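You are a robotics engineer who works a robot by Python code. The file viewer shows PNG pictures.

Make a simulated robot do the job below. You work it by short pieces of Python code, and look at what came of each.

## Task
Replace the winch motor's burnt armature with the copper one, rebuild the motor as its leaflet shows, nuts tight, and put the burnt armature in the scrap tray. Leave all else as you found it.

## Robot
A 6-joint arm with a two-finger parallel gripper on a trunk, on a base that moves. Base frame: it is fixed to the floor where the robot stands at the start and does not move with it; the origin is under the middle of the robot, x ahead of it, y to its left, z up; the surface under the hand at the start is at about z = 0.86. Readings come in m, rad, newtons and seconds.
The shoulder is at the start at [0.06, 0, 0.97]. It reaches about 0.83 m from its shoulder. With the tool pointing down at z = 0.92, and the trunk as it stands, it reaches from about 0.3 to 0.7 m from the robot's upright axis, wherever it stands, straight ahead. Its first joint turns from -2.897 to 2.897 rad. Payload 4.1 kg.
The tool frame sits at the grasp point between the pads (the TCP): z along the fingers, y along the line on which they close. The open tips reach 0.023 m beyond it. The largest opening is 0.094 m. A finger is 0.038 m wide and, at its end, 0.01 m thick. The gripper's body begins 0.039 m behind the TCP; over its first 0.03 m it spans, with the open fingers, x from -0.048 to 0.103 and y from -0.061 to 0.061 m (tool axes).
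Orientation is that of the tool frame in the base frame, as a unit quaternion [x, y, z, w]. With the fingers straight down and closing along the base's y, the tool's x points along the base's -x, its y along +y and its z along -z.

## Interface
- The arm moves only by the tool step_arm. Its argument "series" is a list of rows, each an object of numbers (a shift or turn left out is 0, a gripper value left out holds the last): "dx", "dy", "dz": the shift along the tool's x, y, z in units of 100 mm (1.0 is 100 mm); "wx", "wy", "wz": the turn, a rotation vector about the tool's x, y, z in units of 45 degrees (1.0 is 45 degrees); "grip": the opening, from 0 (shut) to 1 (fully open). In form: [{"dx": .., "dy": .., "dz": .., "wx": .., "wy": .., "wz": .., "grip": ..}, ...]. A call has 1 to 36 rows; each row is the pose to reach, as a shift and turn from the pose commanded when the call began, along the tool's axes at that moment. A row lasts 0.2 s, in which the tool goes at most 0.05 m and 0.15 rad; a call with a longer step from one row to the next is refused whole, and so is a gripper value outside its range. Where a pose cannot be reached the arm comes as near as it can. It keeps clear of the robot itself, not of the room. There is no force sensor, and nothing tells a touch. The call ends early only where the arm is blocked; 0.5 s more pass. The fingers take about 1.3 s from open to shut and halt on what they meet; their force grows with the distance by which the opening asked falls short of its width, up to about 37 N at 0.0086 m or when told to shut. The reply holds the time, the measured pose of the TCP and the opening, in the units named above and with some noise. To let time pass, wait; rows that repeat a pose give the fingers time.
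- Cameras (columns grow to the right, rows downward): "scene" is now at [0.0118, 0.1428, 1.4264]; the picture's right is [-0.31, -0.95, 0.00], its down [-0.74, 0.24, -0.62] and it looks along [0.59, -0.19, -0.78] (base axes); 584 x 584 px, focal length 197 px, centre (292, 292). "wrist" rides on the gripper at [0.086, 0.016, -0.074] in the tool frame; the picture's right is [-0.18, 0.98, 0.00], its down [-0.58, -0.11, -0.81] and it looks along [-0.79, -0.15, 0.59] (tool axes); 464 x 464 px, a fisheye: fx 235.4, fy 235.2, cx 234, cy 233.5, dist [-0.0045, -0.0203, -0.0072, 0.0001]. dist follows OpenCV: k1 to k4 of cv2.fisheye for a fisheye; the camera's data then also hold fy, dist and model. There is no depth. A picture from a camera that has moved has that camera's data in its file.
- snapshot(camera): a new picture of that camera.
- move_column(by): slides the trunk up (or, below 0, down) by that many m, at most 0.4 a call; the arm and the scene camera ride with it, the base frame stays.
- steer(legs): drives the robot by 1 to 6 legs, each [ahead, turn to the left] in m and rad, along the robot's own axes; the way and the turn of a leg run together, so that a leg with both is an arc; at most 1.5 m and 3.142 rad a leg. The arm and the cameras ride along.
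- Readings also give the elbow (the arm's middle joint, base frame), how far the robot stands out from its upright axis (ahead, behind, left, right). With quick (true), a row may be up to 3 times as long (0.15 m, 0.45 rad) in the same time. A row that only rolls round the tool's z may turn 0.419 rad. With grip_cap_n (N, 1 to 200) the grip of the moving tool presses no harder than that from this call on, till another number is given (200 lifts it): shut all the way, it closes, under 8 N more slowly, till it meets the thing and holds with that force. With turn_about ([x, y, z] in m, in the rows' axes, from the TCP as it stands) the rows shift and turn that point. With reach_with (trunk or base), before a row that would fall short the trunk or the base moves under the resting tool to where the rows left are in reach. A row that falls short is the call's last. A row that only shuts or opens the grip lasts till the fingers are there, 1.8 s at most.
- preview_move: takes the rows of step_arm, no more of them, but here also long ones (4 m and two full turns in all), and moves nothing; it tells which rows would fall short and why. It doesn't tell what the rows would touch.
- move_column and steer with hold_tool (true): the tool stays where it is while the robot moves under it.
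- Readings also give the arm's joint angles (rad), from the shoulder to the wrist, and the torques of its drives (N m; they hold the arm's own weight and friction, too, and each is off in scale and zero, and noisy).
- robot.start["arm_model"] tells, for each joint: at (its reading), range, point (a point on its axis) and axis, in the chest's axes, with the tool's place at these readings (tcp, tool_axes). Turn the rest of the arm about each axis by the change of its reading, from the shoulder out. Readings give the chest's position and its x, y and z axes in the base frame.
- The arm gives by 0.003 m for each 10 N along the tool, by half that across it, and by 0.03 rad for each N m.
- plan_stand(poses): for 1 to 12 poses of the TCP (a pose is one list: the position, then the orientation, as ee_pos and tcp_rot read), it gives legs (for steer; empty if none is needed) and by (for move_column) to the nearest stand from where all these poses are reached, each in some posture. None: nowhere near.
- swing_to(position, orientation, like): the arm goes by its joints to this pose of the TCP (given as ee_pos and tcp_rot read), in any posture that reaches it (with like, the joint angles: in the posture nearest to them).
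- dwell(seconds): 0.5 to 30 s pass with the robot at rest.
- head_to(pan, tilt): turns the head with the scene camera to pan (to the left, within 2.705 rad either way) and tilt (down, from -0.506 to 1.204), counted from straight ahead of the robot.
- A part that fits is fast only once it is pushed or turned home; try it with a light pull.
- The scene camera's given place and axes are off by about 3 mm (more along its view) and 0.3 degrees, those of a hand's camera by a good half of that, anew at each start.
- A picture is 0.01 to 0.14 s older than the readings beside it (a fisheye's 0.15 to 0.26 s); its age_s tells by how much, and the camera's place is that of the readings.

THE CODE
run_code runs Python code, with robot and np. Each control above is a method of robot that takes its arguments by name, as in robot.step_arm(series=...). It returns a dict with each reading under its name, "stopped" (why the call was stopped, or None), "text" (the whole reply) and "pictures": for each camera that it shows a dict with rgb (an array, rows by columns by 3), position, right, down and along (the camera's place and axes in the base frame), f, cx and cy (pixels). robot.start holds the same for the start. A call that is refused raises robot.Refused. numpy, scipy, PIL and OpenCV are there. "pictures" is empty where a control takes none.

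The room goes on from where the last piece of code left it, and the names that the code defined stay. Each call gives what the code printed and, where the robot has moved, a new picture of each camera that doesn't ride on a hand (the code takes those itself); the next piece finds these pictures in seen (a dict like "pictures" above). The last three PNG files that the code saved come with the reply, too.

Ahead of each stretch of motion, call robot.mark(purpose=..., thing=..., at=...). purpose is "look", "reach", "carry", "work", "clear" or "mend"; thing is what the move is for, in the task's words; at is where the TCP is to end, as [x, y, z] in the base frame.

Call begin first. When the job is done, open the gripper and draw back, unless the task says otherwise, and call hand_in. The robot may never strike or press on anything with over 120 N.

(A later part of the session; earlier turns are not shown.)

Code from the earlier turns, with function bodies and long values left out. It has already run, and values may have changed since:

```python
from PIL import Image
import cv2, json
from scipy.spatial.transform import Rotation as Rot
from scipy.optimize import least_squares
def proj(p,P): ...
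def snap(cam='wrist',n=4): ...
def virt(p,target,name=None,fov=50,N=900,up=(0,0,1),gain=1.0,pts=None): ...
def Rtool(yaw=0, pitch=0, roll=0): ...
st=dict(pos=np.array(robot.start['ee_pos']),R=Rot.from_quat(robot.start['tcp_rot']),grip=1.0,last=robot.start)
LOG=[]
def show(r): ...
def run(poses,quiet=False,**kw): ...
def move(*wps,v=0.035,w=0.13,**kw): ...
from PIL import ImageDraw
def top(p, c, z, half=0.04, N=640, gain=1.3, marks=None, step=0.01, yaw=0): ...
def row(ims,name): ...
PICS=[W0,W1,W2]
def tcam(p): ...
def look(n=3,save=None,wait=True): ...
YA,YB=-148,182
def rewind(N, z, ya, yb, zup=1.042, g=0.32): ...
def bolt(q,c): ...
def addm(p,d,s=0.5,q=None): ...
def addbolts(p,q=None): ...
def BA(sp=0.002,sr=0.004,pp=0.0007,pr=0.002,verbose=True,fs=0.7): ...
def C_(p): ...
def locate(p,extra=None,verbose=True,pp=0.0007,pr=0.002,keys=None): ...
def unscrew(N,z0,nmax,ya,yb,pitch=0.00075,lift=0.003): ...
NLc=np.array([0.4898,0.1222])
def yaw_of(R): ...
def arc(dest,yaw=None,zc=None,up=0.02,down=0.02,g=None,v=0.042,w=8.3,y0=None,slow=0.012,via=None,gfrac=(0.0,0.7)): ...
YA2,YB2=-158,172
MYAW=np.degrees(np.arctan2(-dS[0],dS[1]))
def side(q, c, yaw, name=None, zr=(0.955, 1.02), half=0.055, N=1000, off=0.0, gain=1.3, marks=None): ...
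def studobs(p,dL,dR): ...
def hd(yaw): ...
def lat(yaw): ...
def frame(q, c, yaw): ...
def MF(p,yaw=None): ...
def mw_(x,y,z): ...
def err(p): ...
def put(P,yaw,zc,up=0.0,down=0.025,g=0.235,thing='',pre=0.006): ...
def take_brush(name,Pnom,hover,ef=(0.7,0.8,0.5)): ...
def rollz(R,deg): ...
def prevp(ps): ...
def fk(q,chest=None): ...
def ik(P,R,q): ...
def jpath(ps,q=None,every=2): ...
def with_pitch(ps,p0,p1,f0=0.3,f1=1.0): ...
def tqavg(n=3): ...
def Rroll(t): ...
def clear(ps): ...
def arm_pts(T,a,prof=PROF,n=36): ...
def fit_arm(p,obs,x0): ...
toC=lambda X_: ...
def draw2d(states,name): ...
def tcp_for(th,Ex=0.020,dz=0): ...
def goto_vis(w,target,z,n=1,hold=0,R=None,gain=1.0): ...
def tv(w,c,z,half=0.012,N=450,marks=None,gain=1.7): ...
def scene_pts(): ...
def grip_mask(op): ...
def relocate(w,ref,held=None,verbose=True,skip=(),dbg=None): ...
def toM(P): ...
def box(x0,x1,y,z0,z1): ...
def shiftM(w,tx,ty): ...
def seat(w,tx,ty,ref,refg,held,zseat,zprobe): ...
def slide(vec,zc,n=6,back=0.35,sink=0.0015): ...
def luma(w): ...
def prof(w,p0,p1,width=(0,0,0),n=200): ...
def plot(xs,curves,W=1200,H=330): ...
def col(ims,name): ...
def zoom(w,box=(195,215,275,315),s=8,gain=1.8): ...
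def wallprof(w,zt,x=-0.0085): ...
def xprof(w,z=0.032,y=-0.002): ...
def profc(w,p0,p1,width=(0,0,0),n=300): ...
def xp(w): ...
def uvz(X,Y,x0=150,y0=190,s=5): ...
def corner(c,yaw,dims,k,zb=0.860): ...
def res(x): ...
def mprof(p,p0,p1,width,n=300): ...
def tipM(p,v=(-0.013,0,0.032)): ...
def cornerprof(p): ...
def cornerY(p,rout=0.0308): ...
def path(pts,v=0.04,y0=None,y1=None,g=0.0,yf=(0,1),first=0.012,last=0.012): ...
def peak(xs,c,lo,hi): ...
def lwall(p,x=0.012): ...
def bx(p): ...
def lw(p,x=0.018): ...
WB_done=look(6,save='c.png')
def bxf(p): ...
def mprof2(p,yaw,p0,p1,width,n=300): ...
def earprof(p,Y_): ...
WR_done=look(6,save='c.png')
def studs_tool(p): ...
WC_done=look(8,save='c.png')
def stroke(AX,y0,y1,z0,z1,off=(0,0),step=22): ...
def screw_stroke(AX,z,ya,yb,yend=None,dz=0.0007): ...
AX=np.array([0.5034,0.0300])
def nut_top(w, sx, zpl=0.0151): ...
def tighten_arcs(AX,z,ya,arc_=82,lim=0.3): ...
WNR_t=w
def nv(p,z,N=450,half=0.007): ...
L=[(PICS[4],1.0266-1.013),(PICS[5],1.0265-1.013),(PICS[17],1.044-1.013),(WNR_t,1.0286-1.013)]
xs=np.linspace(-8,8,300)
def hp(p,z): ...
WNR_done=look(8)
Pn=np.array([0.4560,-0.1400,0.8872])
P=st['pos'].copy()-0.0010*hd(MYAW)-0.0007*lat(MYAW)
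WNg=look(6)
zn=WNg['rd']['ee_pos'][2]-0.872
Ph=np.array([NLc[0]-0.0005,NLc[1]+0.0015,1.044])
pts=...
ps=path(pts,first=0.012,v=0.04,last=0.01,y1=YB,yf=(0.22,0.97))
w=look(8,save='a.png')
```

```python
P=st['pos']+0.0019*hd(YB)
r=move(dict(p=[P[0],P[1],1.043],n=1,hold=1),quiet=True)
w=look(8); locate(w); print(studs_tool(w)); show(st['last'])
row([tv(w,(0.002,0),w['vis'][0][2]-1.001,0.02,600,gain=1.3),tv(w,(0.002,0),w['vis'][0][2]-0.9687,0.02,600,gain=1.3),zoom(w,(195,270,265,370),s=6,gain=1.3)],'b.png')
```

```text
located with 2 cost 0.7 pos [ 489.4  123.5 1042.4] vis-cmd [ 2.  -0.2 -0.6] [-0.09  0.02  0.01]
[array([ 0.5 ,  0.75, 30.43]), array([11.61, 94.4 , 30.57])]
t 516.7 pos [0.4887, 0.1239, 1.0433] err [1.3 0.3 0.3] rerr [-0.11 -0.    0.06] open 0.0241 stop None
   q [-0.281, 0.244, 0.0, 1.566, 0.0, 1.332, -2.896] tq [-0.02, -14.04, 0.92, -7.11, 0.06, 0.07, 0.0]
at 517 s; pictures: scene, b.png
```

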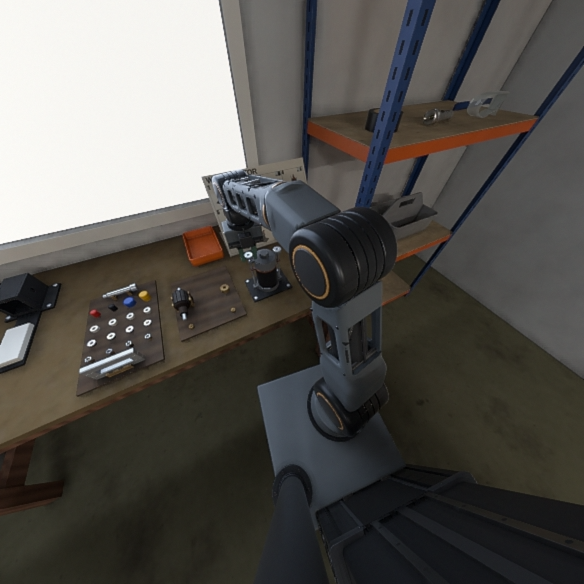

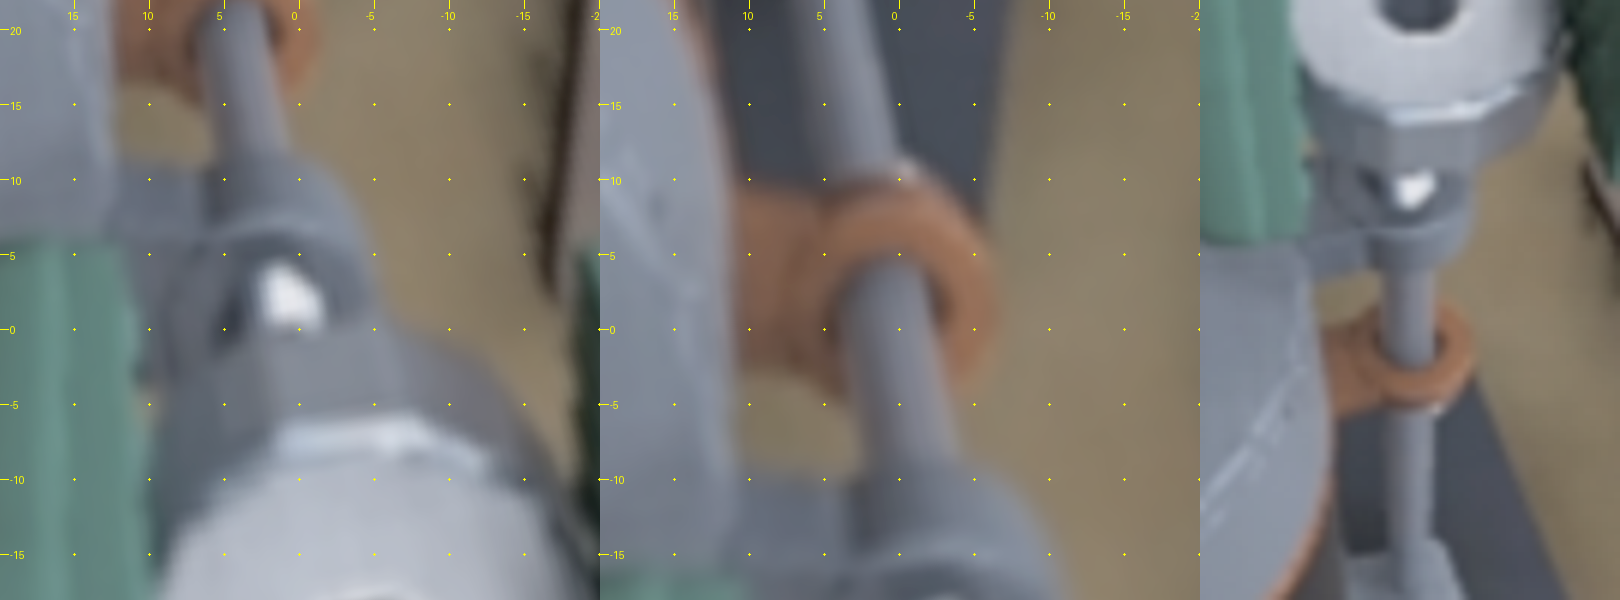

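```python
P=st['pos']+0.0007*lat(YB)
r=move(dict(p=[P[0],P[1],1.042],n=1,hold=1),dict(p=[P[0],P[1],1.0335],v=0.002),quiet=True)
w=look(6); locate(w); print(studs_tool(w)); show(st['last'])
ims=[tv(w,(0.002,0),zn,0.02,600,gain=1.3),zoom(w,(195,245,265,345),s=6,gain=1.3)]
ok=w['vis'][0][2]<1.0352; print(ok)
AXL=np.array([0.4887,0.1232])
if ok:
    robot.mark(purpose='work',thing='left thumb nut',at=[AXL[0],AXL[1],1.028])
    p0=np.array([AXL[0],AXL[1],1.032])-st['R'].apply([0.0006,0,0])
    r=run([(p0,st['R'],0.0)]+stroke(AXL,YB,YA,1.032,1.0312,(0.0006,0)))
    w=look(6); locate(w); print(studs_tool(w)); show(st['last'])
    ims+=[zoom(w,(195,245,265,345),s=6,gain=1.3)]
row(ims,'b.png')
```

```text
located with 2 cost 4.0 pos [ 488.8  122.2 1033.9] vis-cmd [ 1.3 -0.7  0.4] [-0.03 -0.14  0.12]
[array([ 1.11, -0.47, 21.85]), array([12.06, 93.2 , 21.94])]
t 519.0 pos [0.4882, 0.122, 1.0346] err [ 0.8 -0.9  1.1] rerr [-0.11 -0.    0.06] open 0.024 stop None
   q [-0.279, 0.246, 0.0, 1.59, 0.0, 1.306, -2.899] tq [0.46, -14.6, 0.92, -7.16, -0.12, 0.17, 0.05]
True
t 522.6 pos [0.4891, 0.1223, 1.0318] err [ 0.9 -0.6  0.6] rerr [-0.17  0.19 -0.31] open 0.024 stop None
   q [-0.278, 0.25, 0.0, 1.588, -0.002, 1.307, 2.868] tq [0.15, -13.06, 0.95, -6.02, 0.0, 0.05, 0.07]
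located with 3 cost 0.6 pos [ 489.6  122.1 1032.6] vis-cmd [ 1.4 -0.8  1.4] [-0.26  0.24 -0.35]
[array([ 0.72, -0.37, 20.59]), array([-35.93,  86.52,  20.94])]
t 523.1 pos [0.489, 0.1225, 1.0318] err [ 0.8 -0.4  0.6] rerr [-0.17  0.19 -0.31] open 0.0239 stop None
   q [-0.278, 0.25, 0.0, 1.588, 0.0, 1.307, 2.869] tq [0.4, -12.89, 0.95, -5.92, -0.06, 0.04, 0.06]
at 523 s; pictures: scene, b.png
```

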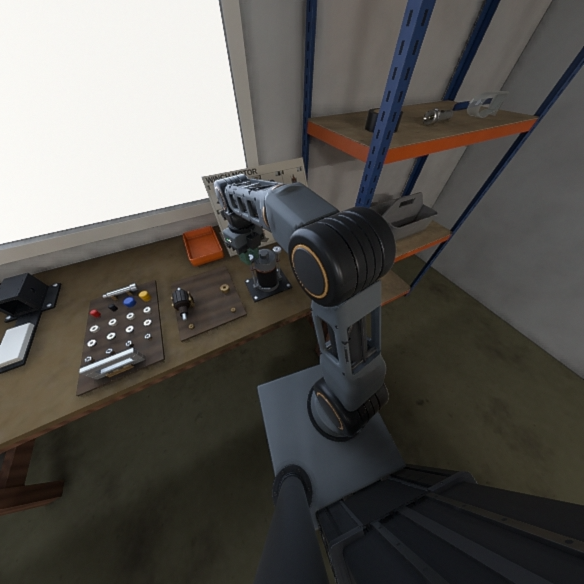

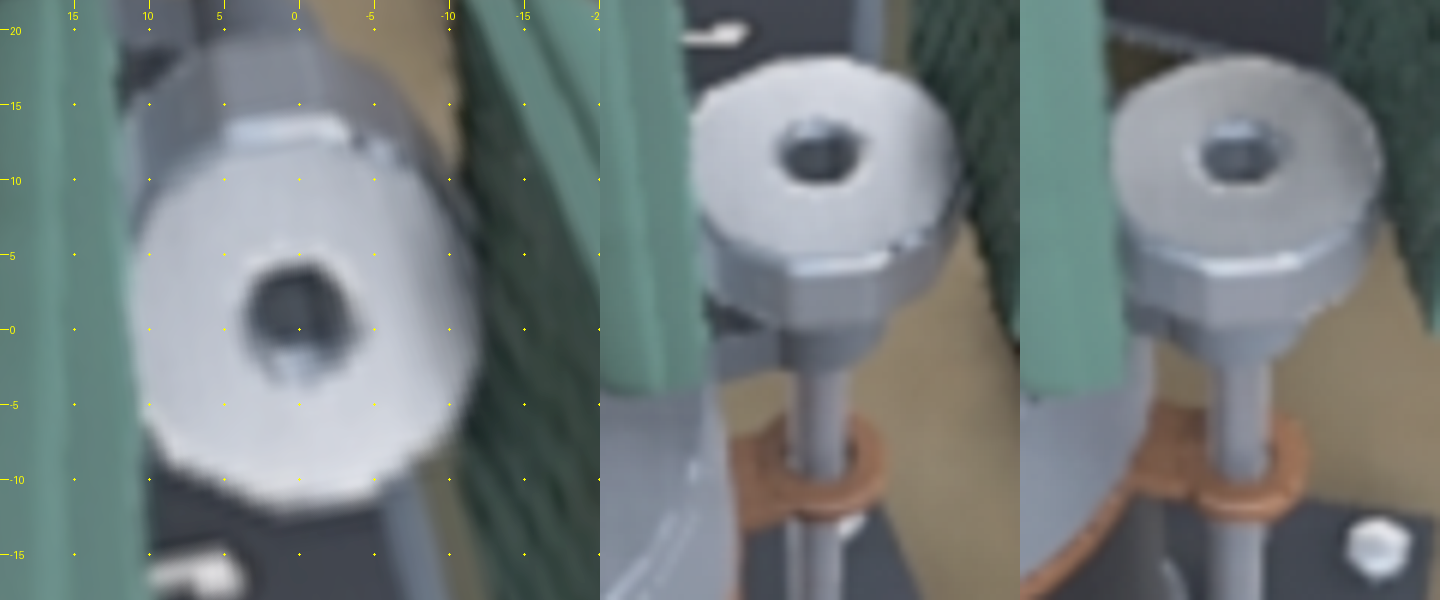

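```python
AXL=np.array([0.4887,0.1232])
for z in (1.0305,1.0298):
    r=screw_stroke(AXL,z,YA,YB)
    if r['stopped'] or abs(r['joint torques'][6])>0.25: break
w=look(6); locate(w); print(studs_tool(w)); show(st['last'])
row([tv(w,(0.002,0),0.0151,0.02,600,gain=1.3),zoom(w,(195,245,265,345),s=6,gain=1.3)],'b.png')
```

```text
t 531.3 pos [0.4878, 0.1232, 1.03] err [-0.9  0.   0.2] rerr [-0.14  0.08 -0.2 ] open 0.0248 stop None
   q [-0.279, 0.251, 0.0, 1.593, 0.0, 1.3, 2.866] tq [-0.68, -13.72, 0.95, -7.47, 0.58, -0.07, 0.01]
t 539.7 pos [0.4884, 0.1228, 1.0285] err [-0.3 -0.4 -0.6] rerr [ 0.14 -0.08  0.05] open 0.0241 stop None
   q [-0.278, 0.25, 0.0, 1.6, 0.002, 1.29, 2.859] tq [0.14, -15.67, 1.08, -8.11, 0.1, -0.14, -0.04]
located with 3 cost 1.7 pos [ 489.5  121.9 1028.6] vis-cmd [ 0.8 -1.3 -0.5] [ 0.04 -0.18  0.11]
[array([ 0.72, -0.44, 16.64]), array([-36.62,  86.16,  16.62])]
t 540.2 pos [0.4884, 0.1228, 1.0285] err [-0.3 -0.4 -0.6] rerr [ 0.14 -0.08  0.05] open 0.0241 stop None
   q [-0.278, 0.25, 0.0, 1.6, 0.002, 1.29, 2.859] tq [0.07, -15.48, 1.04, -8.25, -0.01, -0.09, 0.0]
at 540 s; pictures: scene, b.png
```

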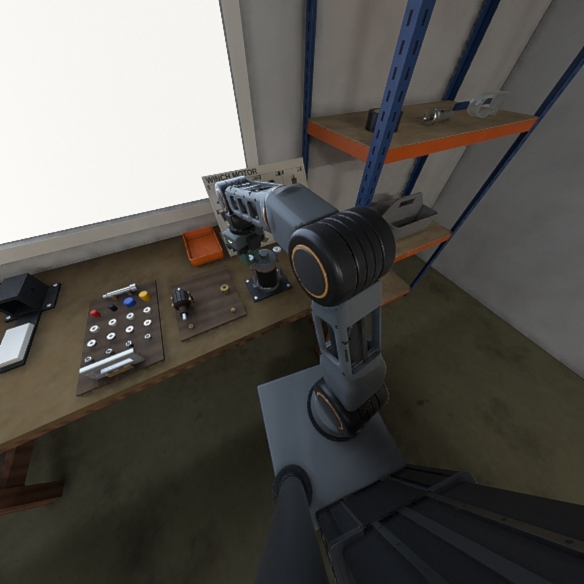

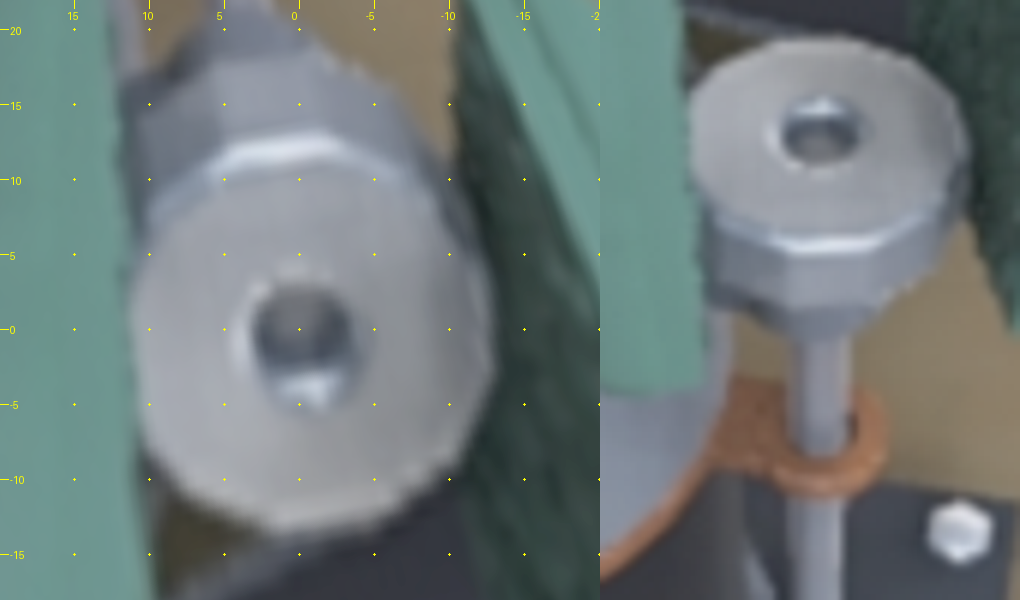

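```python
r=screw_stroke(AXL,1.0291,YA,YB)
def tighten_watch(AX,z,ya,arc_=55,lim=0.22):
    ims=[]; hits=0
    while st['yaw']-ya>1:
        y0=st['yaw']; y1=max(ya,y0-arc_)
        r=run(stroke(AX,y0,y1,z,z-0.0001,step=19),quiet=True); z-=0.0001
        p=snap('wrist',3); p['open']=r['opening']; im=tv(p,(0.0,0),0.0151,0.016,300,gain=1.2); ImageDraw.Draw(im).text((120,285),'yaw %d'%y1,fill='red'); ims.append(im)
        lag=np.degrees((Rot.from_quat(r['tcp_rot'])*st['R'].inv()).as_rotvec()[2])
        print('yaw',round(y1),'tq7',r['joint torques'][6],'lag',round(lag,2),'open',r['opening'],'tq',r['joint torques'],r['stopped'])
        if r['stopped']: break
        if abs(r['joint torques'][6])>lim:
            hits+=1
            if hits>=1: break
    return ims
if abs(r['joint torques'][6])<0.22:
    r=run(rewind(AXL,1.0285,st['yaw'],YB)); st['yaw']=YB
    p=snap('wrist',3); ims=[tv(p,(0.0,0),0.0151,0.016,300,gain=1.2)]
    ims+=tighten_watch(AXL,1.0285,YA,56)
    row(ims,'a.png')
```

```text
t 548.6 pos [0.4894, 0.1225, 1.0286] err [ 0.7 -0.7  0.2] rerr [-0.17  0.19  0.16] open 0.024 stop None
   q [-0.278, 0.255, 0.0, 1.592, 0.0, 1.299, 2.859] tq [0.21, -14.18, 1.01, -7.03, 0.07, 0.12, 0.12]
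t 553.6 pos [0.4884, 0.123, 1.0271] err [-0.3 -0.2 -1.4] rerr [-0.23  0.11 -0.17] open 0.024 stop None
   q [-0.281, 0.253, 0.0, 1.595, -0.003, 1.295, -2.894] tq [-0.34, -14.18, 0.92, -7.13, 0.16, 0.07, 0.09]
yaw 126 tq7 0.31 lag 0.51 open 0.024 tq [0.32, -15.19, 1.0, -8.37, 0.09, 0.42, 0.31] None
at 555 s; pictures: scene, a.png
```

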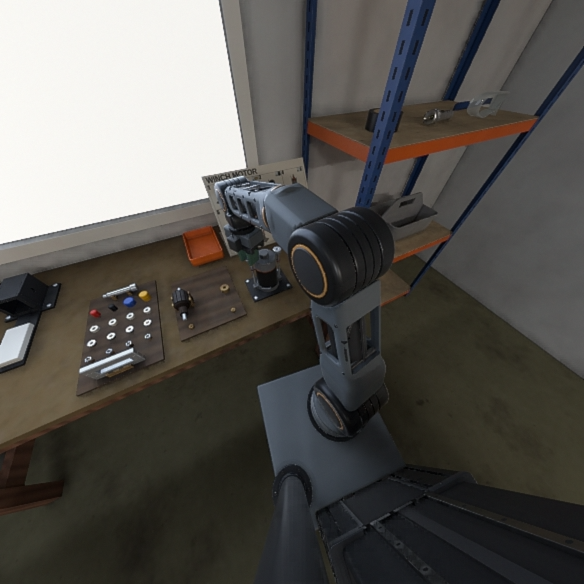

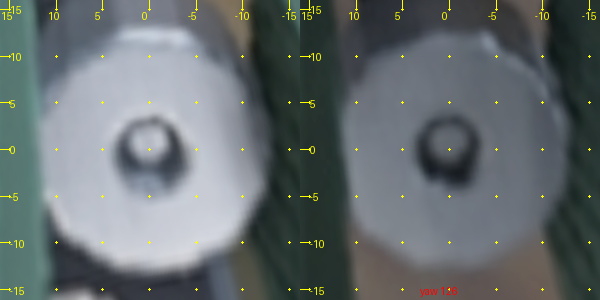

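```python
WA=look(8)
r=run(stroke(AXL,st['yaw'],st['yaw']-45,1.0283,1.0282,step=12))
WB_=look(8); show(st['last'])
for p in (WA,WB_): locate(p)
row([tv(p,(0.0,0),0.0151,0.016,600,gain=1.8) for p in (WA,WB_)],'a.png')
row([top(C_(p),(0.4899,0.1227),1.013,0.016,600,gain=1.8,step=0.005) for p in (WA,WB_)],'b.png')
```

```text
t 556.7 pos [0.4889, 0.1234, 1.027] err [ 0.2  0.2 -1.2] rerr [0.17 0.15 0.89] open 0.0245 stop None
   q [-0.278, 0.253, 0.0, 1.597, 0.003, 1.292, -1.152] tq [1.32, -15.84, 1.05, -7.28, -0.01, 0.26, 0.52]
t 557.2 pos [0.4889, 0.1233, 1.027] err [ 0.2  0.1 -1.2] rerr [0.25 0.06 0.65] open 0.0244 stop None
   q [-0.278, 0.253, 0.0, 1.597, 0.003, 1.292, -1.148] tq [1.3, -15.28, 0.87, -7.61, -0.02, 0.51, 0.23]
located with 0 cost 0.0 pos [ 489.2  122.8 1028.3] vis-cmd [ 0.5 -0.4 -0.1] [-0.1   0.37  0.51]
located with 1 cost 1.3 pos [ 489.5  122.8 1028.5] vis-cmd [ 0.8 -0.4  0.3] [0.24 0.18 0.53]
at 557 s; pictures: scene, a.png, b.png
```

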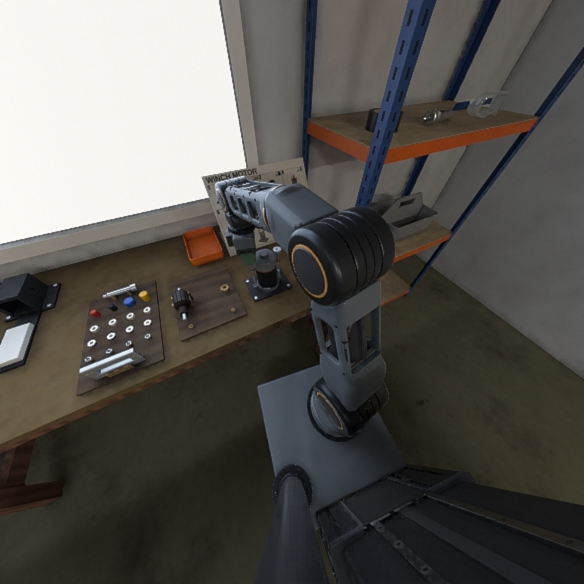

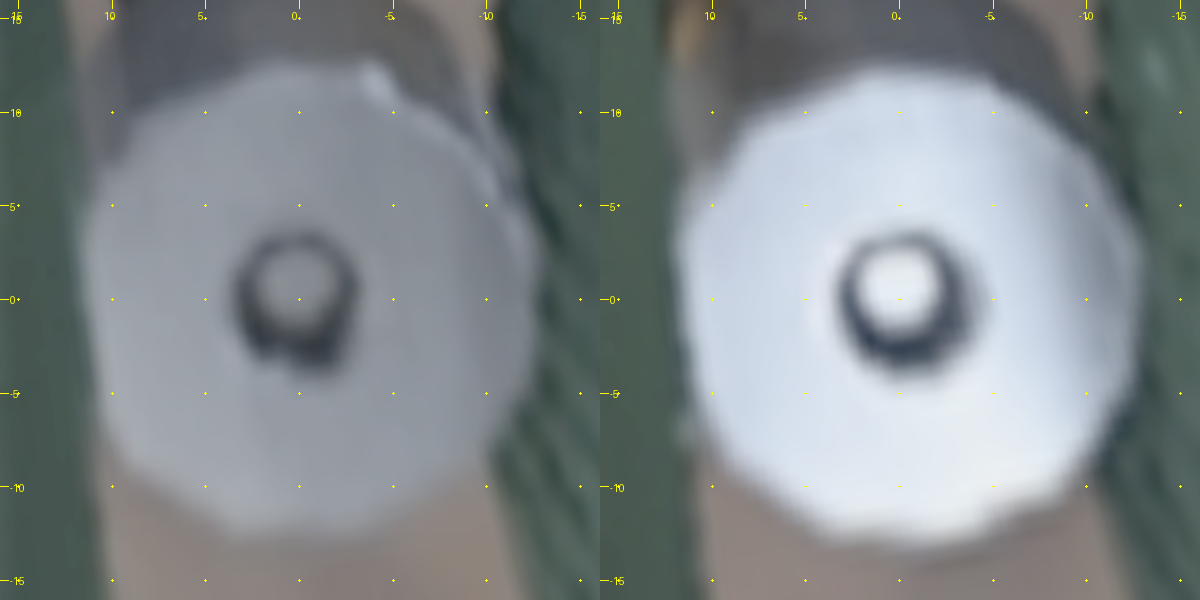

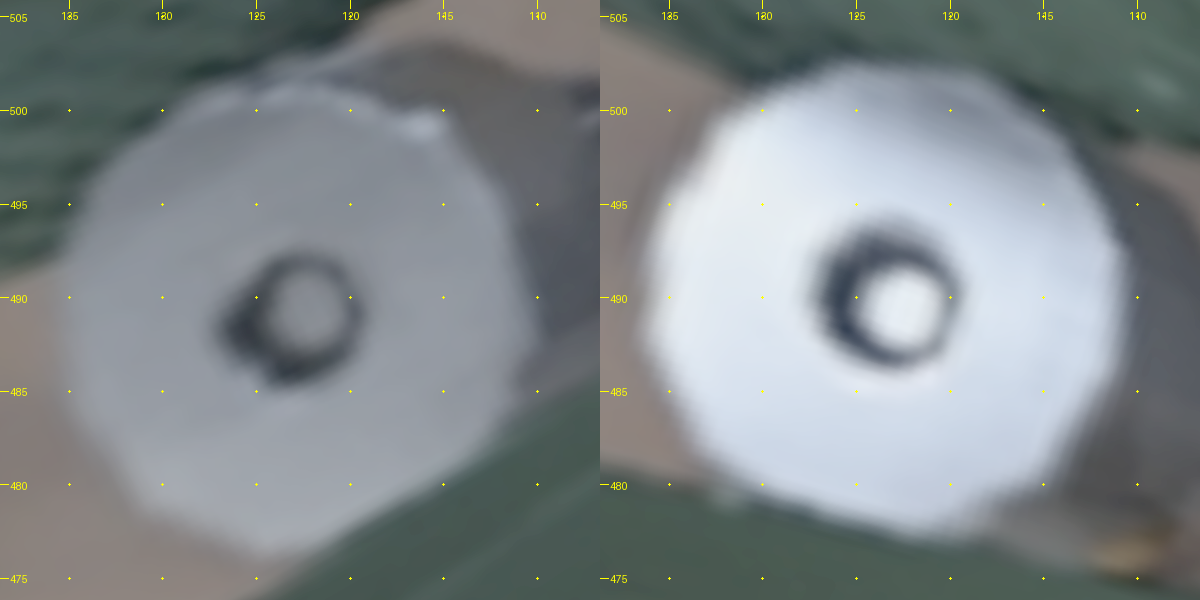

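```python
def nutphase(p,z=0.0151,c0=(0,-0.0004),dbg=False):
    tc=tcam(p); I=p['rgb'].astype(np.float32); Y=cv2.cvtColor(I,cv2.COLOR_RGB2GRAY)
    th=np.radians(np.r_[np.arange(-50,51,2.),np.arange(130,231,2.)]); rr=np.linspace(0.0105,0.0145,81); pts=[]; wt=[]
    for t in th:
        P=np.c_[c0[0]+rr*np.cos(t),c0[1]+rr*np.sin(t),np.full_like(rr,z)]; m=proj(tc,P).astype(np.float32)
        v=cv2.remap(Y,m[None,:,0],m[None,:,1],cv2.INTER_CUBIC)[0]; g=-np.gradient(np.convolve(v,np.ones(7)/7,'same'))[5:-5]; i=g.argmax()
        k=g>0.6*g[i]; pts.append((rr[5:-5][k]*g[k]).sum()/g[k].sum()); wt.append(g[i])
    pts=np.array(pts)*1000; wt=np.minimum(np.array(wt),np.percentile(wt,50)); wt/=wt.max()
    near=np.cos(th)>0
    A=np.c_[near,~near,np.sin(th)*near,np.sin(th)*~near,np.cos(2*th)*near,np.cos(2*th)*~near,np.cos(12*th),np.sin(12*th)]
    x=least_squares(lambda x:(A@x-pts)*wt/0.12,np.linalg.lstsq(A*wt[:,None],pts*wt,rcond=None)[0],loss='soft_l1').x
    return round(np.degrees(np.arctan2(x[-1],x[-2]))/12%30,1),round(np.hypot(x[-1],x[-2]),2)
print('A',nutphase(WA),'B',nutphase(WB_),'right',nutphase(WNR_t),'Lgrip',nutphase(PICS[5],0.0135,(0.0005,-0.0004)))
r=run(stroke(AXL,st['yaw'],st['yaw']-12,1.028,1.028,step=6))
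WC_=look(8); show(st['last']); print('C',nutphase(WC_))
row([tv(p,(0.0,0),0.0151,0.016,600,gain=1.3) for p in (WB_,WC_)],'a.png')
```

```text
A (np.float64(12.8), np.float64(0.3)) B (np.float64(9.9), np.float64(0.17)) right (np.float64(28.3), np.float64(0.16)) Lgrip (np.float64(21.9), np.float64(0.1))
t 557.9 pos [0.4904, 0.124, 1.0286] err [1.7 0.8 0.6] rerr [ 0.16 -0.03  0.89] open 0.0244 stop None
   q [-0.276, 0.251, 0.0, 1.599, 0.005, 1.29, -0.942] tq [1.24, -15.8, 0.96, -7.14, -0.39, 0.11, 0.52]
t 558.4 pos [0.4904, 0.124, 1.0286] err [1.7 0.8 0.6] rerr [ 0.29 -0.22  0.38] open 0.0244 stop None
   q [-0.276, 0.251, 0.0, 1.599, 0.005, 1.288, -0.937] tq [1.31, -15.32, 0.8, -7.8, -0.21, 0.65, 0.2]
C (np.float64(10.0), np.float64(0.17))
at 558 s; pictures: scene, a.png
```

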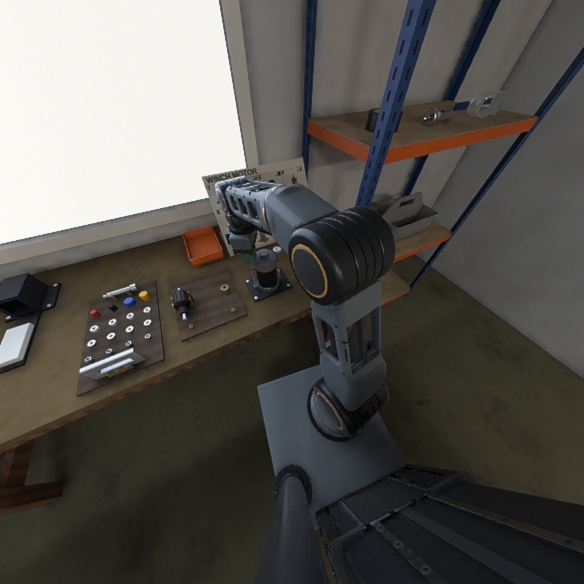

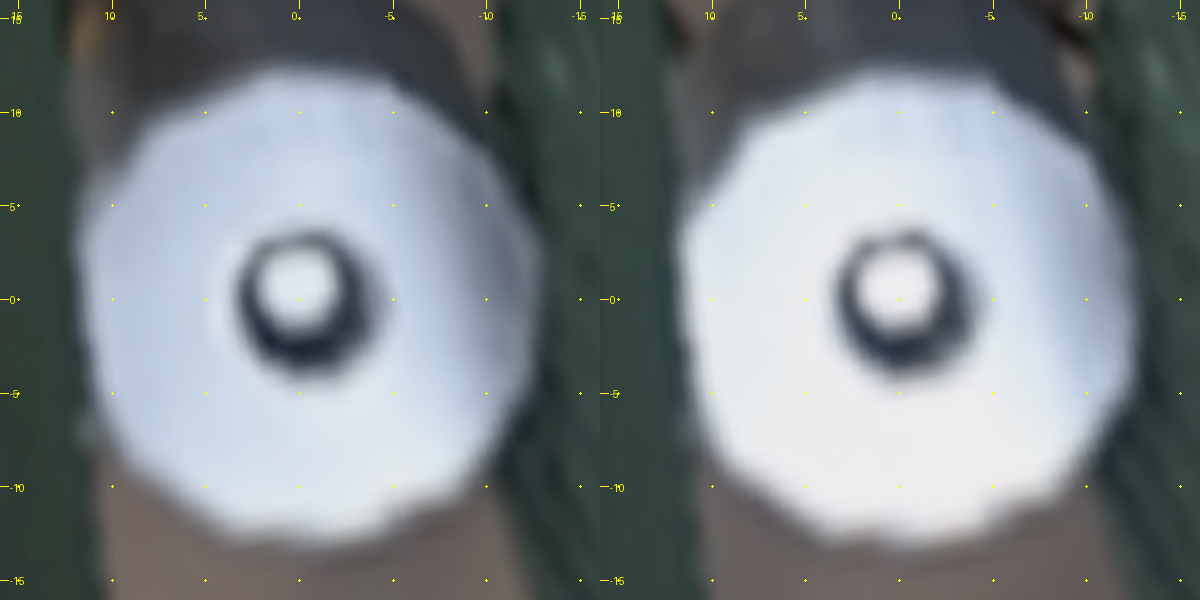

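```python
def nip(AX,z,ya,n=6,da=22):
    prev=nutphase(PICS[-1])[0]; ims=[]
    for i in range(n):
        if st['yaw']-da<ya-0.5: print('end of range'); break
        r=run(stroke(AX,st['yaw'],st['yaw']-da,z,z,step=11),quiet=True); t1=r['joint torques'][6]
        lag=np.degrees((Rot.from_quat(r['tcp_rot'])*st['R'].inv()).as_rotvec()[2])
        p=look(8); ph,am=nutphase(p); slip=(prev-ph+4)%30-4; prev=ph
        print('yaw',round(st['yaw']),'tq7',t1,'->',st['last']['joint torques'][6],'lag',round(lag,2),'open',r['opening'],'phase',ph,am,'slip',round(slip,1),r['stopped'])
        ims.append(tv(p,(0.0,0),0.0151,0.016,300,gain=1.3))
        if r['stopped'] or slip>0.6*da: break
    return ims
row(nip(AXL,1.028,YA,4),'a.png')
```

```text
yaw 47 tq7 0.5 -> 0.41 lag 0.39 open 0.0246 phase 7.3 0.17 slip 2.7 None
yaw 25 tq7 0.11 -> 0.19 lag 0.29 open 0.0241 phase 19.8 0.09 slip 17.5 None
at 561 s; pictures: scene, a.png
```

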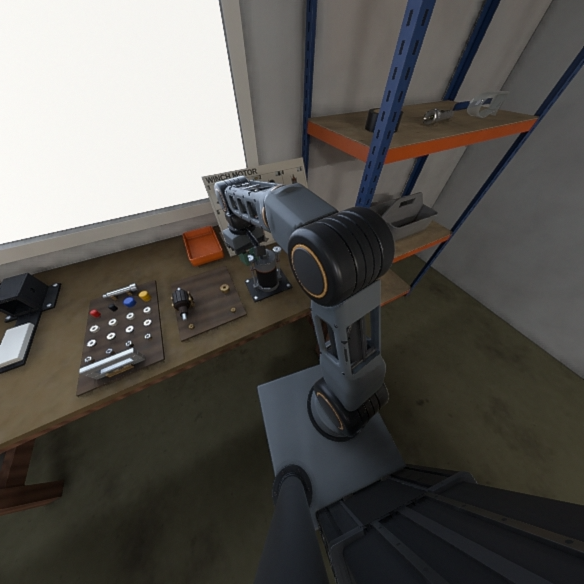

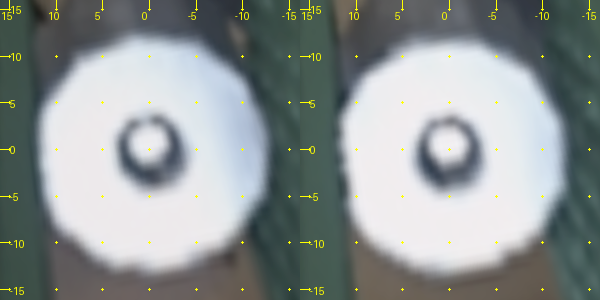

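```python
ims=nip(AXL,1.028,YA,1,15)+nip(AXL,1.028,YA,1,15)
row(ims,'a.png')
```

```text
yaw 10 tq7 0.38 -> 0.26 lag 0.78 open 0.0247 phase 0.6 0.15 slip 19.2 None
yaw -5 tq7 0.33 -> 0.15 lag 0.19 open 0.0239 phase 17.6 0.15 slip 13.0 None
at 564 s; pictures: scene, a.png
```

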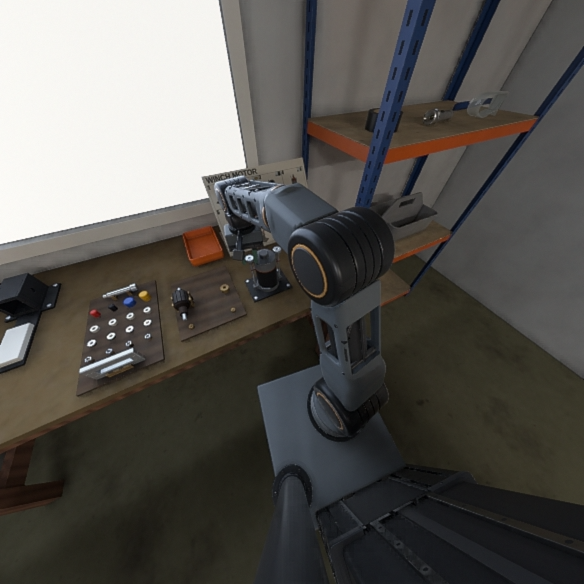

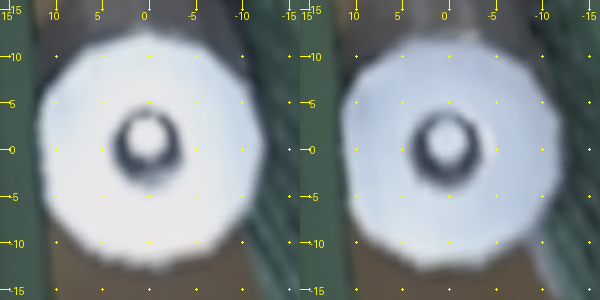

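```python
P=st['pos'].copy()
robot.mark(purpose='clear',thing='left thumb nut',at=[P[0],P[1],1.046])
r=run([(P,st['R'],0.32),(np.array([P[0],P[1],1.045]),st['R'],0.32)],quiet=True)
WNL_done=look(8,wait=True)
robot.mark(purpose='reach',thing='right thumb nut',at=[AX[0],AX[1],1.0283])
pts=np.array([st['pos'],[0.491,0.108,1.052],[0.496,0.076,1.054],[0.5015,0.042,1.052],[AX[0],AX[1]-0.0003,1.043],[AX[0],AX[1]-0.0003,1.0283]])
ps=path(pts,g=0.32,first=0.015,last=0.008,y1=8.7,yf=(0.0,0.75)); ps+=[ps[-1]]; print(len(ps)); r=run(ps)
r=run([(st['pos'],st['R'],0.0)])
w=look(8); print(nutphase(w))
robot.mark(purpose='work',thing='right thumb nut',at=[AX[0],AX[1],1.028])
ims=[tv(w,(0.0,0),0.0151,0.016,300,gain=1.3)]+nip(AX,1.0282,YA2,6,20)
row(ims,'a.png')
```

```text
8
t 567.5 pos [0.5042, 0.0288, 1.0295] err [ 0.8 -0.9  1.2] rerr [-0.11 -0.01 -0.21] open 0.0301 stop None
   q [-0.065, 0.248, 0.0, 1.604, 0.0, 1.292, -0.084] tq [-0.44, -13.54, 1.04, -7.02, 0.07, 0.02, 0.07]
t 568.3 pos [0.5049, 0.0292, 1.0264] err [ 1.5 -0.5 -1.9] rerr [-0.01  0.11 -0.21] open 0.0241 stop None
   q [-0.066, 0.248, 0.0, 1.604, 0.002, 1.29, -0.084] tq [1.13, -14.15, 1.1, -6.91, -0.17, 0.14, -0.05]
(np.float64(14.2), np.float64(0.08))
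yaw -11 tq7 0.24 -> 0.1 lag 0.4 open 0.0247 phase 21.6 0.12 slip 22.6 None
at 570 s; pictures: scene, a.png
```

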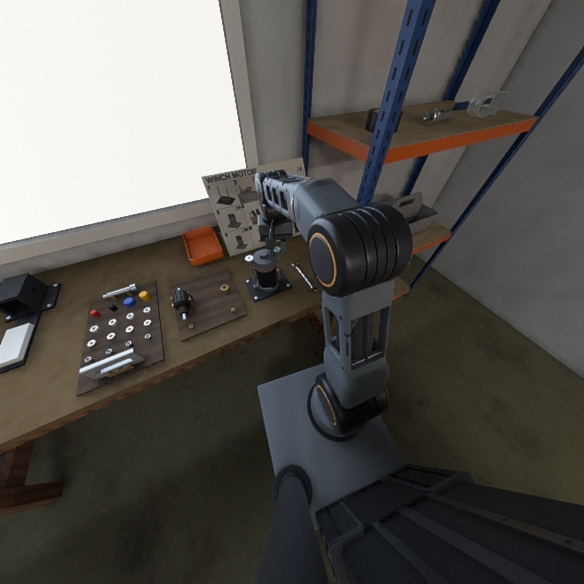

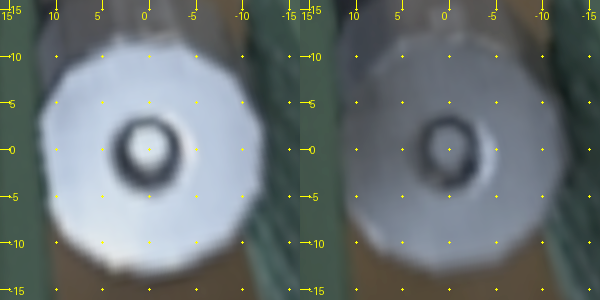

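```python
ims=nip(AX,1.0282,YA2,1,14)
row(ims,'a.png')
```

```text
code160:8: RuntimeWarning: invalid value encountered in scalar divide
  k=g>0.6*g[i]; pts.append((rr[5:-5][k]*g[k]).sum()/g[k].sum()); wt.append(g[i])
Traceback (most recent call last):
  File "code164", line 2, in <module>
    ims=nip(AX,1.0282,YA2,1,14)
  File "code161", line 8, in nip
    p=look(8); ph,am=nutphase(p); slip=(prev-ph+4)%30-4; prev=ph
                     ~~~~~~~~^^^
  File "code160", line 12, in nutphase
    x=least_squares(lambda x:(A@x-pts)*wt/0.12,np.linalg.lstsq(A*wt[:,None],pts*wt,rcond=None)[0],loss='soft_l1').x
      ~~~~~~~~~~~~~^^^^^^^^^^^^^^^^^^^^^^^^^^^^^^^^^^^^^^^^^^^^^^^^^^^^^^^^^^^^^^^^^^^^^^^^^^^^^^^^^^^^^^^^^^^^^^
ValueError: Initial guess is outside of provided bounds
at 571 s; pictures: scene
```

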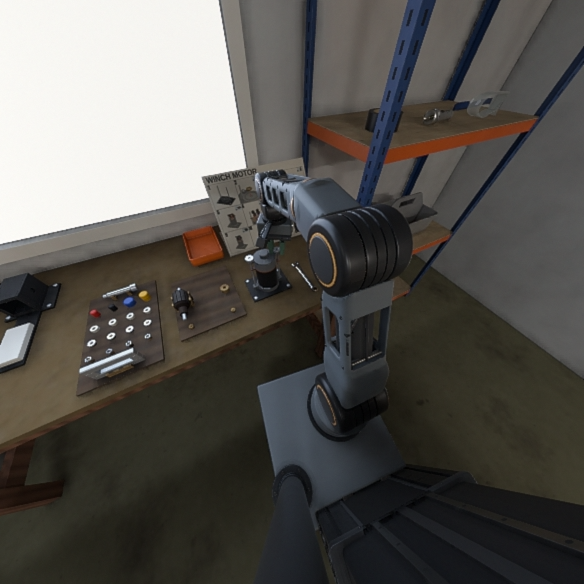

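```python
print(st['yaw'],LOG[-1][2]['joint torques'],LOG[-1][2]['opening'],st['last']['joint torques'])
row([tv(p,(0.0,0),0.0151,0.016,600,gain=1.6) for p in PICS[-3:]],'a.png')
row([top(C_(p),(0.5043,0.0295),1.013,0.016,600,gain=1.6,step=0.005) for p in PICS[-3:]],'b.png')
```

```text
-25.3 [0.16, -14.17, 1.0, -6.85, 0.35, 0.08, 0.5] 0.0244 [-0.23, -13.67, 1.01, -7.2, 0.08, 0.33, 0.48]
at 571 s; pictures: a.png, b.png
```

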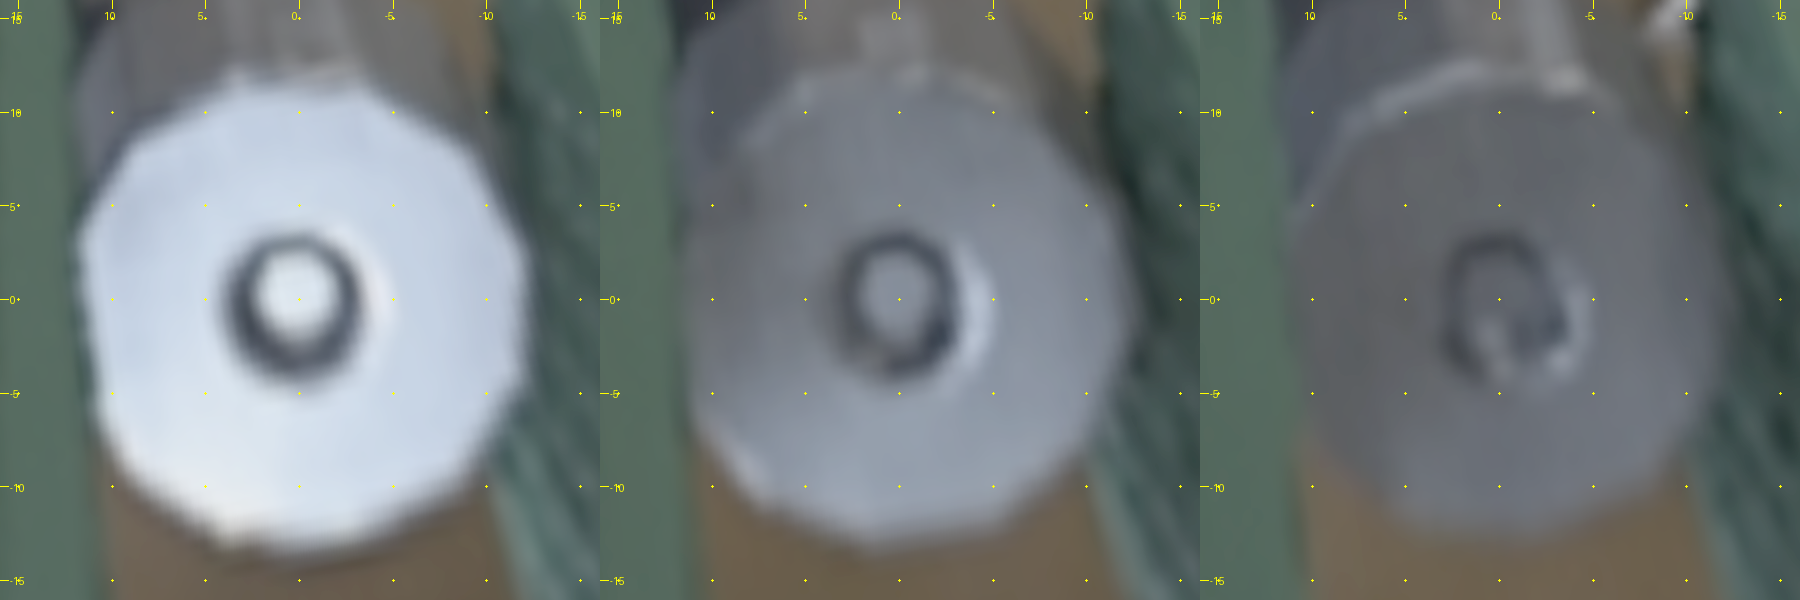

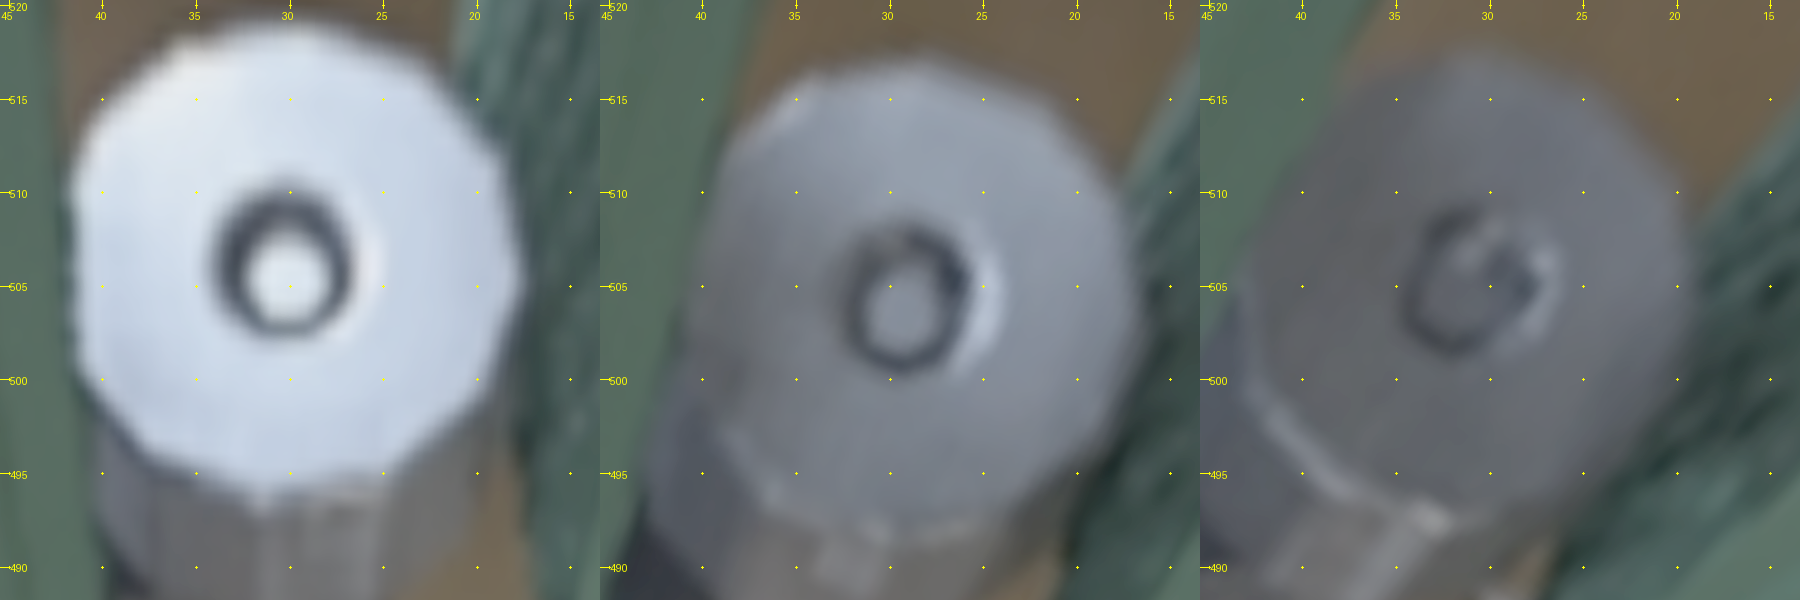

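```python
sc=snap('scene',6)
Ls=[sc,WB_done,WR_done,WC_done]
row([top(C_(p),(0.78,0.29),0.895,0.13,600,gain=1.3,step=0.02) for p in Ls[:3]],'a.png')
row([top(C_(p),(0.78,0.29),0.862,0.13,600,gain=1.3,step=0.02) for p in Ls[:3]],'b.png')
ims=[]
for p in Ls[:3]:
    virt(C_(p),(0.78,0.29,0.88),'t.png',fov=45 if p is not sc else 22,N=600); ims.append(Image.open('t.png').copy())
row(ims,'c.png')
```

```text
at 571 s; pictures: b.png, t.png, c.png
```

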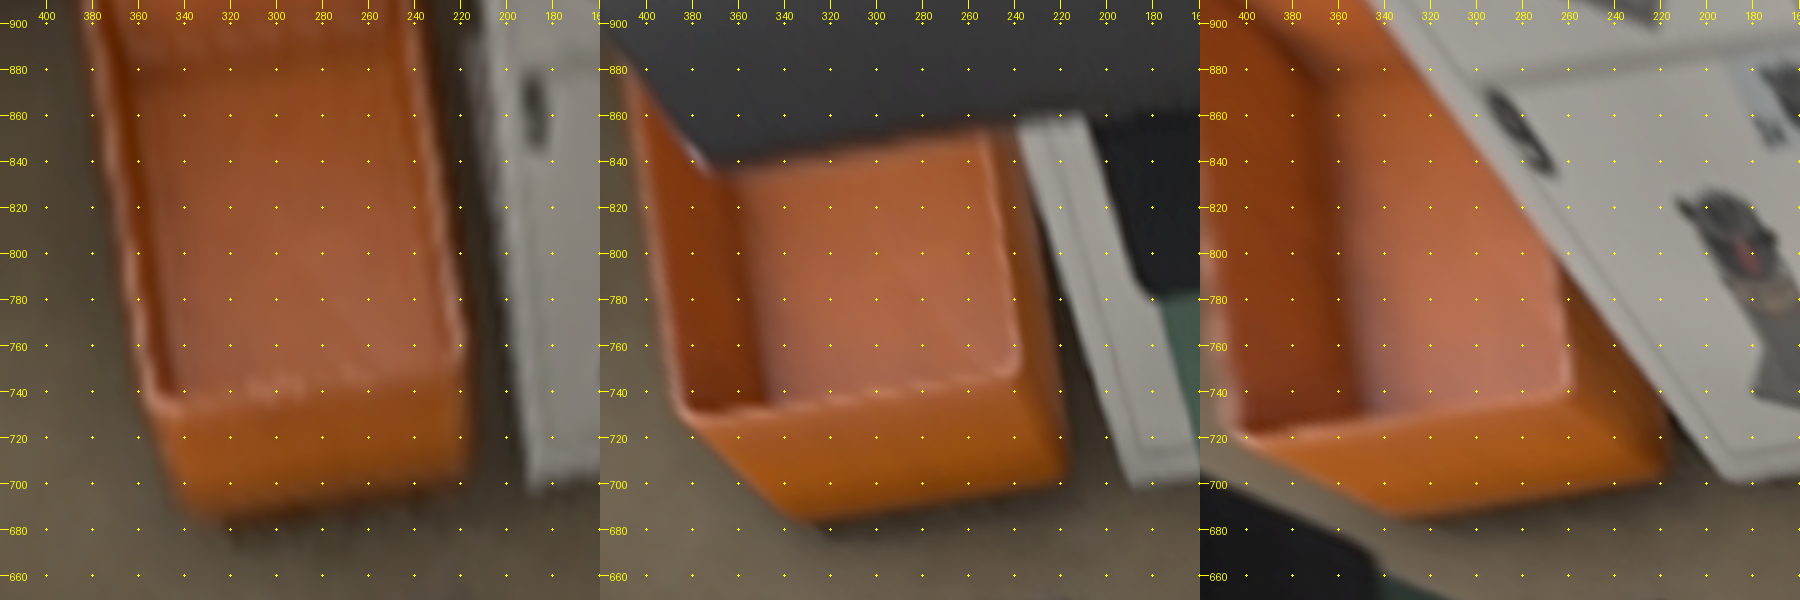

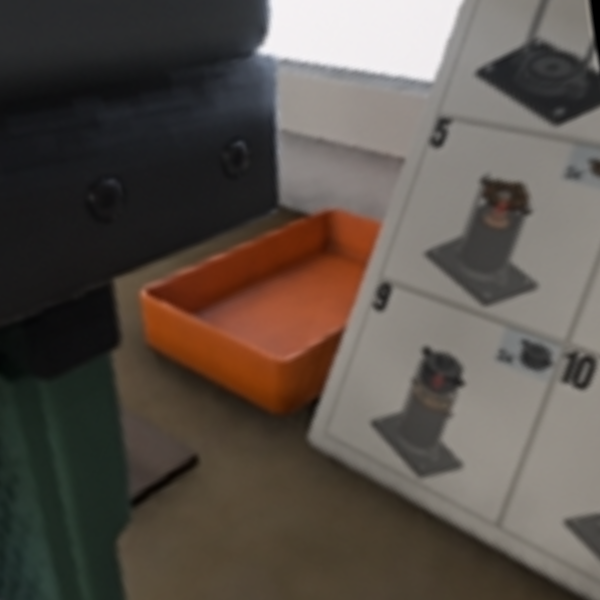

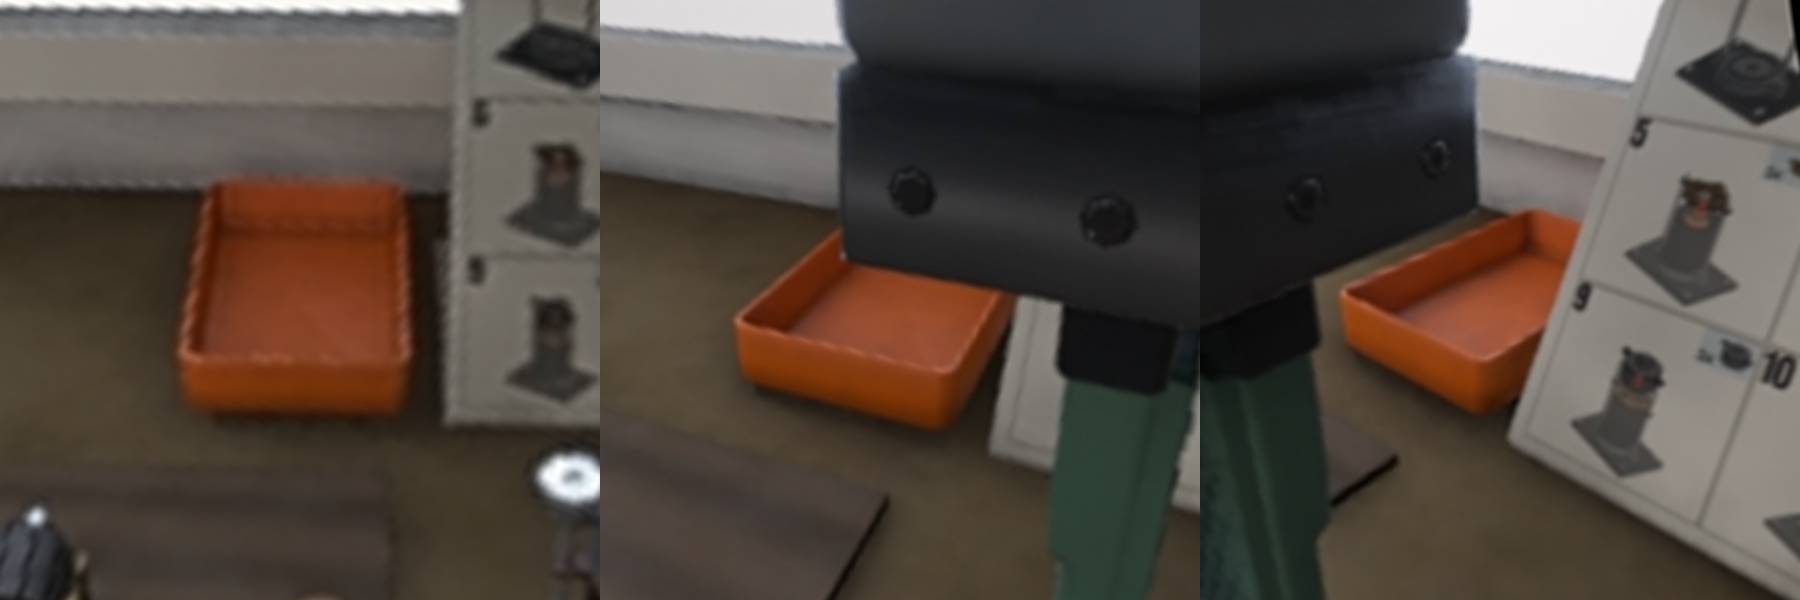

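```python
q=Rtool(MYAW).as_quat().tolist()
Ttray=np.array([0.795,0.297,0.888]); Tcr=np.array([0.487,0.369,0.903])
poses=[[*Tcr,*q],[*(Tcr+[0,0,0.09]),*q],[*Ttray,*q],[*(Ttray+[0,0,0.10]),*q]]
r=robot.plan_stand(poses=poses); print(r['text'][:900] if isinstance(r,dict) and 'text' in r else r)
top(C_(sc),(0.55,0.2),0.86,0.45,1000,gain=1.4,step=0.05).save('a.png')
print(robot.start['arm_model'])
```

```text
legs: [[0.0, 0.644], [0.375, 0.0], [0.0, -0.644]]
by: -0.1
{'at': [0.23475, -0.00279, 0.0, 1.80834, -0.00035, 1.33605, -0.23422], 'range': [[-2.86234, 2.86234], [-1.46608, 2.05949], [0.0, 0.0], [0.03491, 2.56563], [-2.86234, 2.86234], [-2.00713, 2.00713], [-3.00197, 3.00197]], 'point': [[0.06, 0.0, -0.1608], [0.06, 0.0, 0.0001], [0.0598, 0.0, 0.0937], [0.0944, -0.0083, 0.3123], [0.2046, -0.0346, 0.3225], [0.4212, -0.0864, 0.2692], [0.4212, -0.0864, 0.1992]], 'axis': [[0.0, 0.0, -1.0], [0.2325, 0.9726, 0.0], [0.0, 0.0, 0.0], [0.2325, 0.9726, 0.0], [0.9459, -0.2261, -0.2325], [0.2324, 0.9726, -0.0003], [0.0, -0.0003, -1.0]], 'slides': [False, False, False, False, False, False, False], 'tcp': [0.4212, -0.0865, 0.0922], 'tool_axes': [[-1.0, 0.0004, 0.0], [0.0004, 1.0, -0.0003], [0.0, -0.0003, -1.0]]}
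at 571 s; pictures: scene, a.png
```

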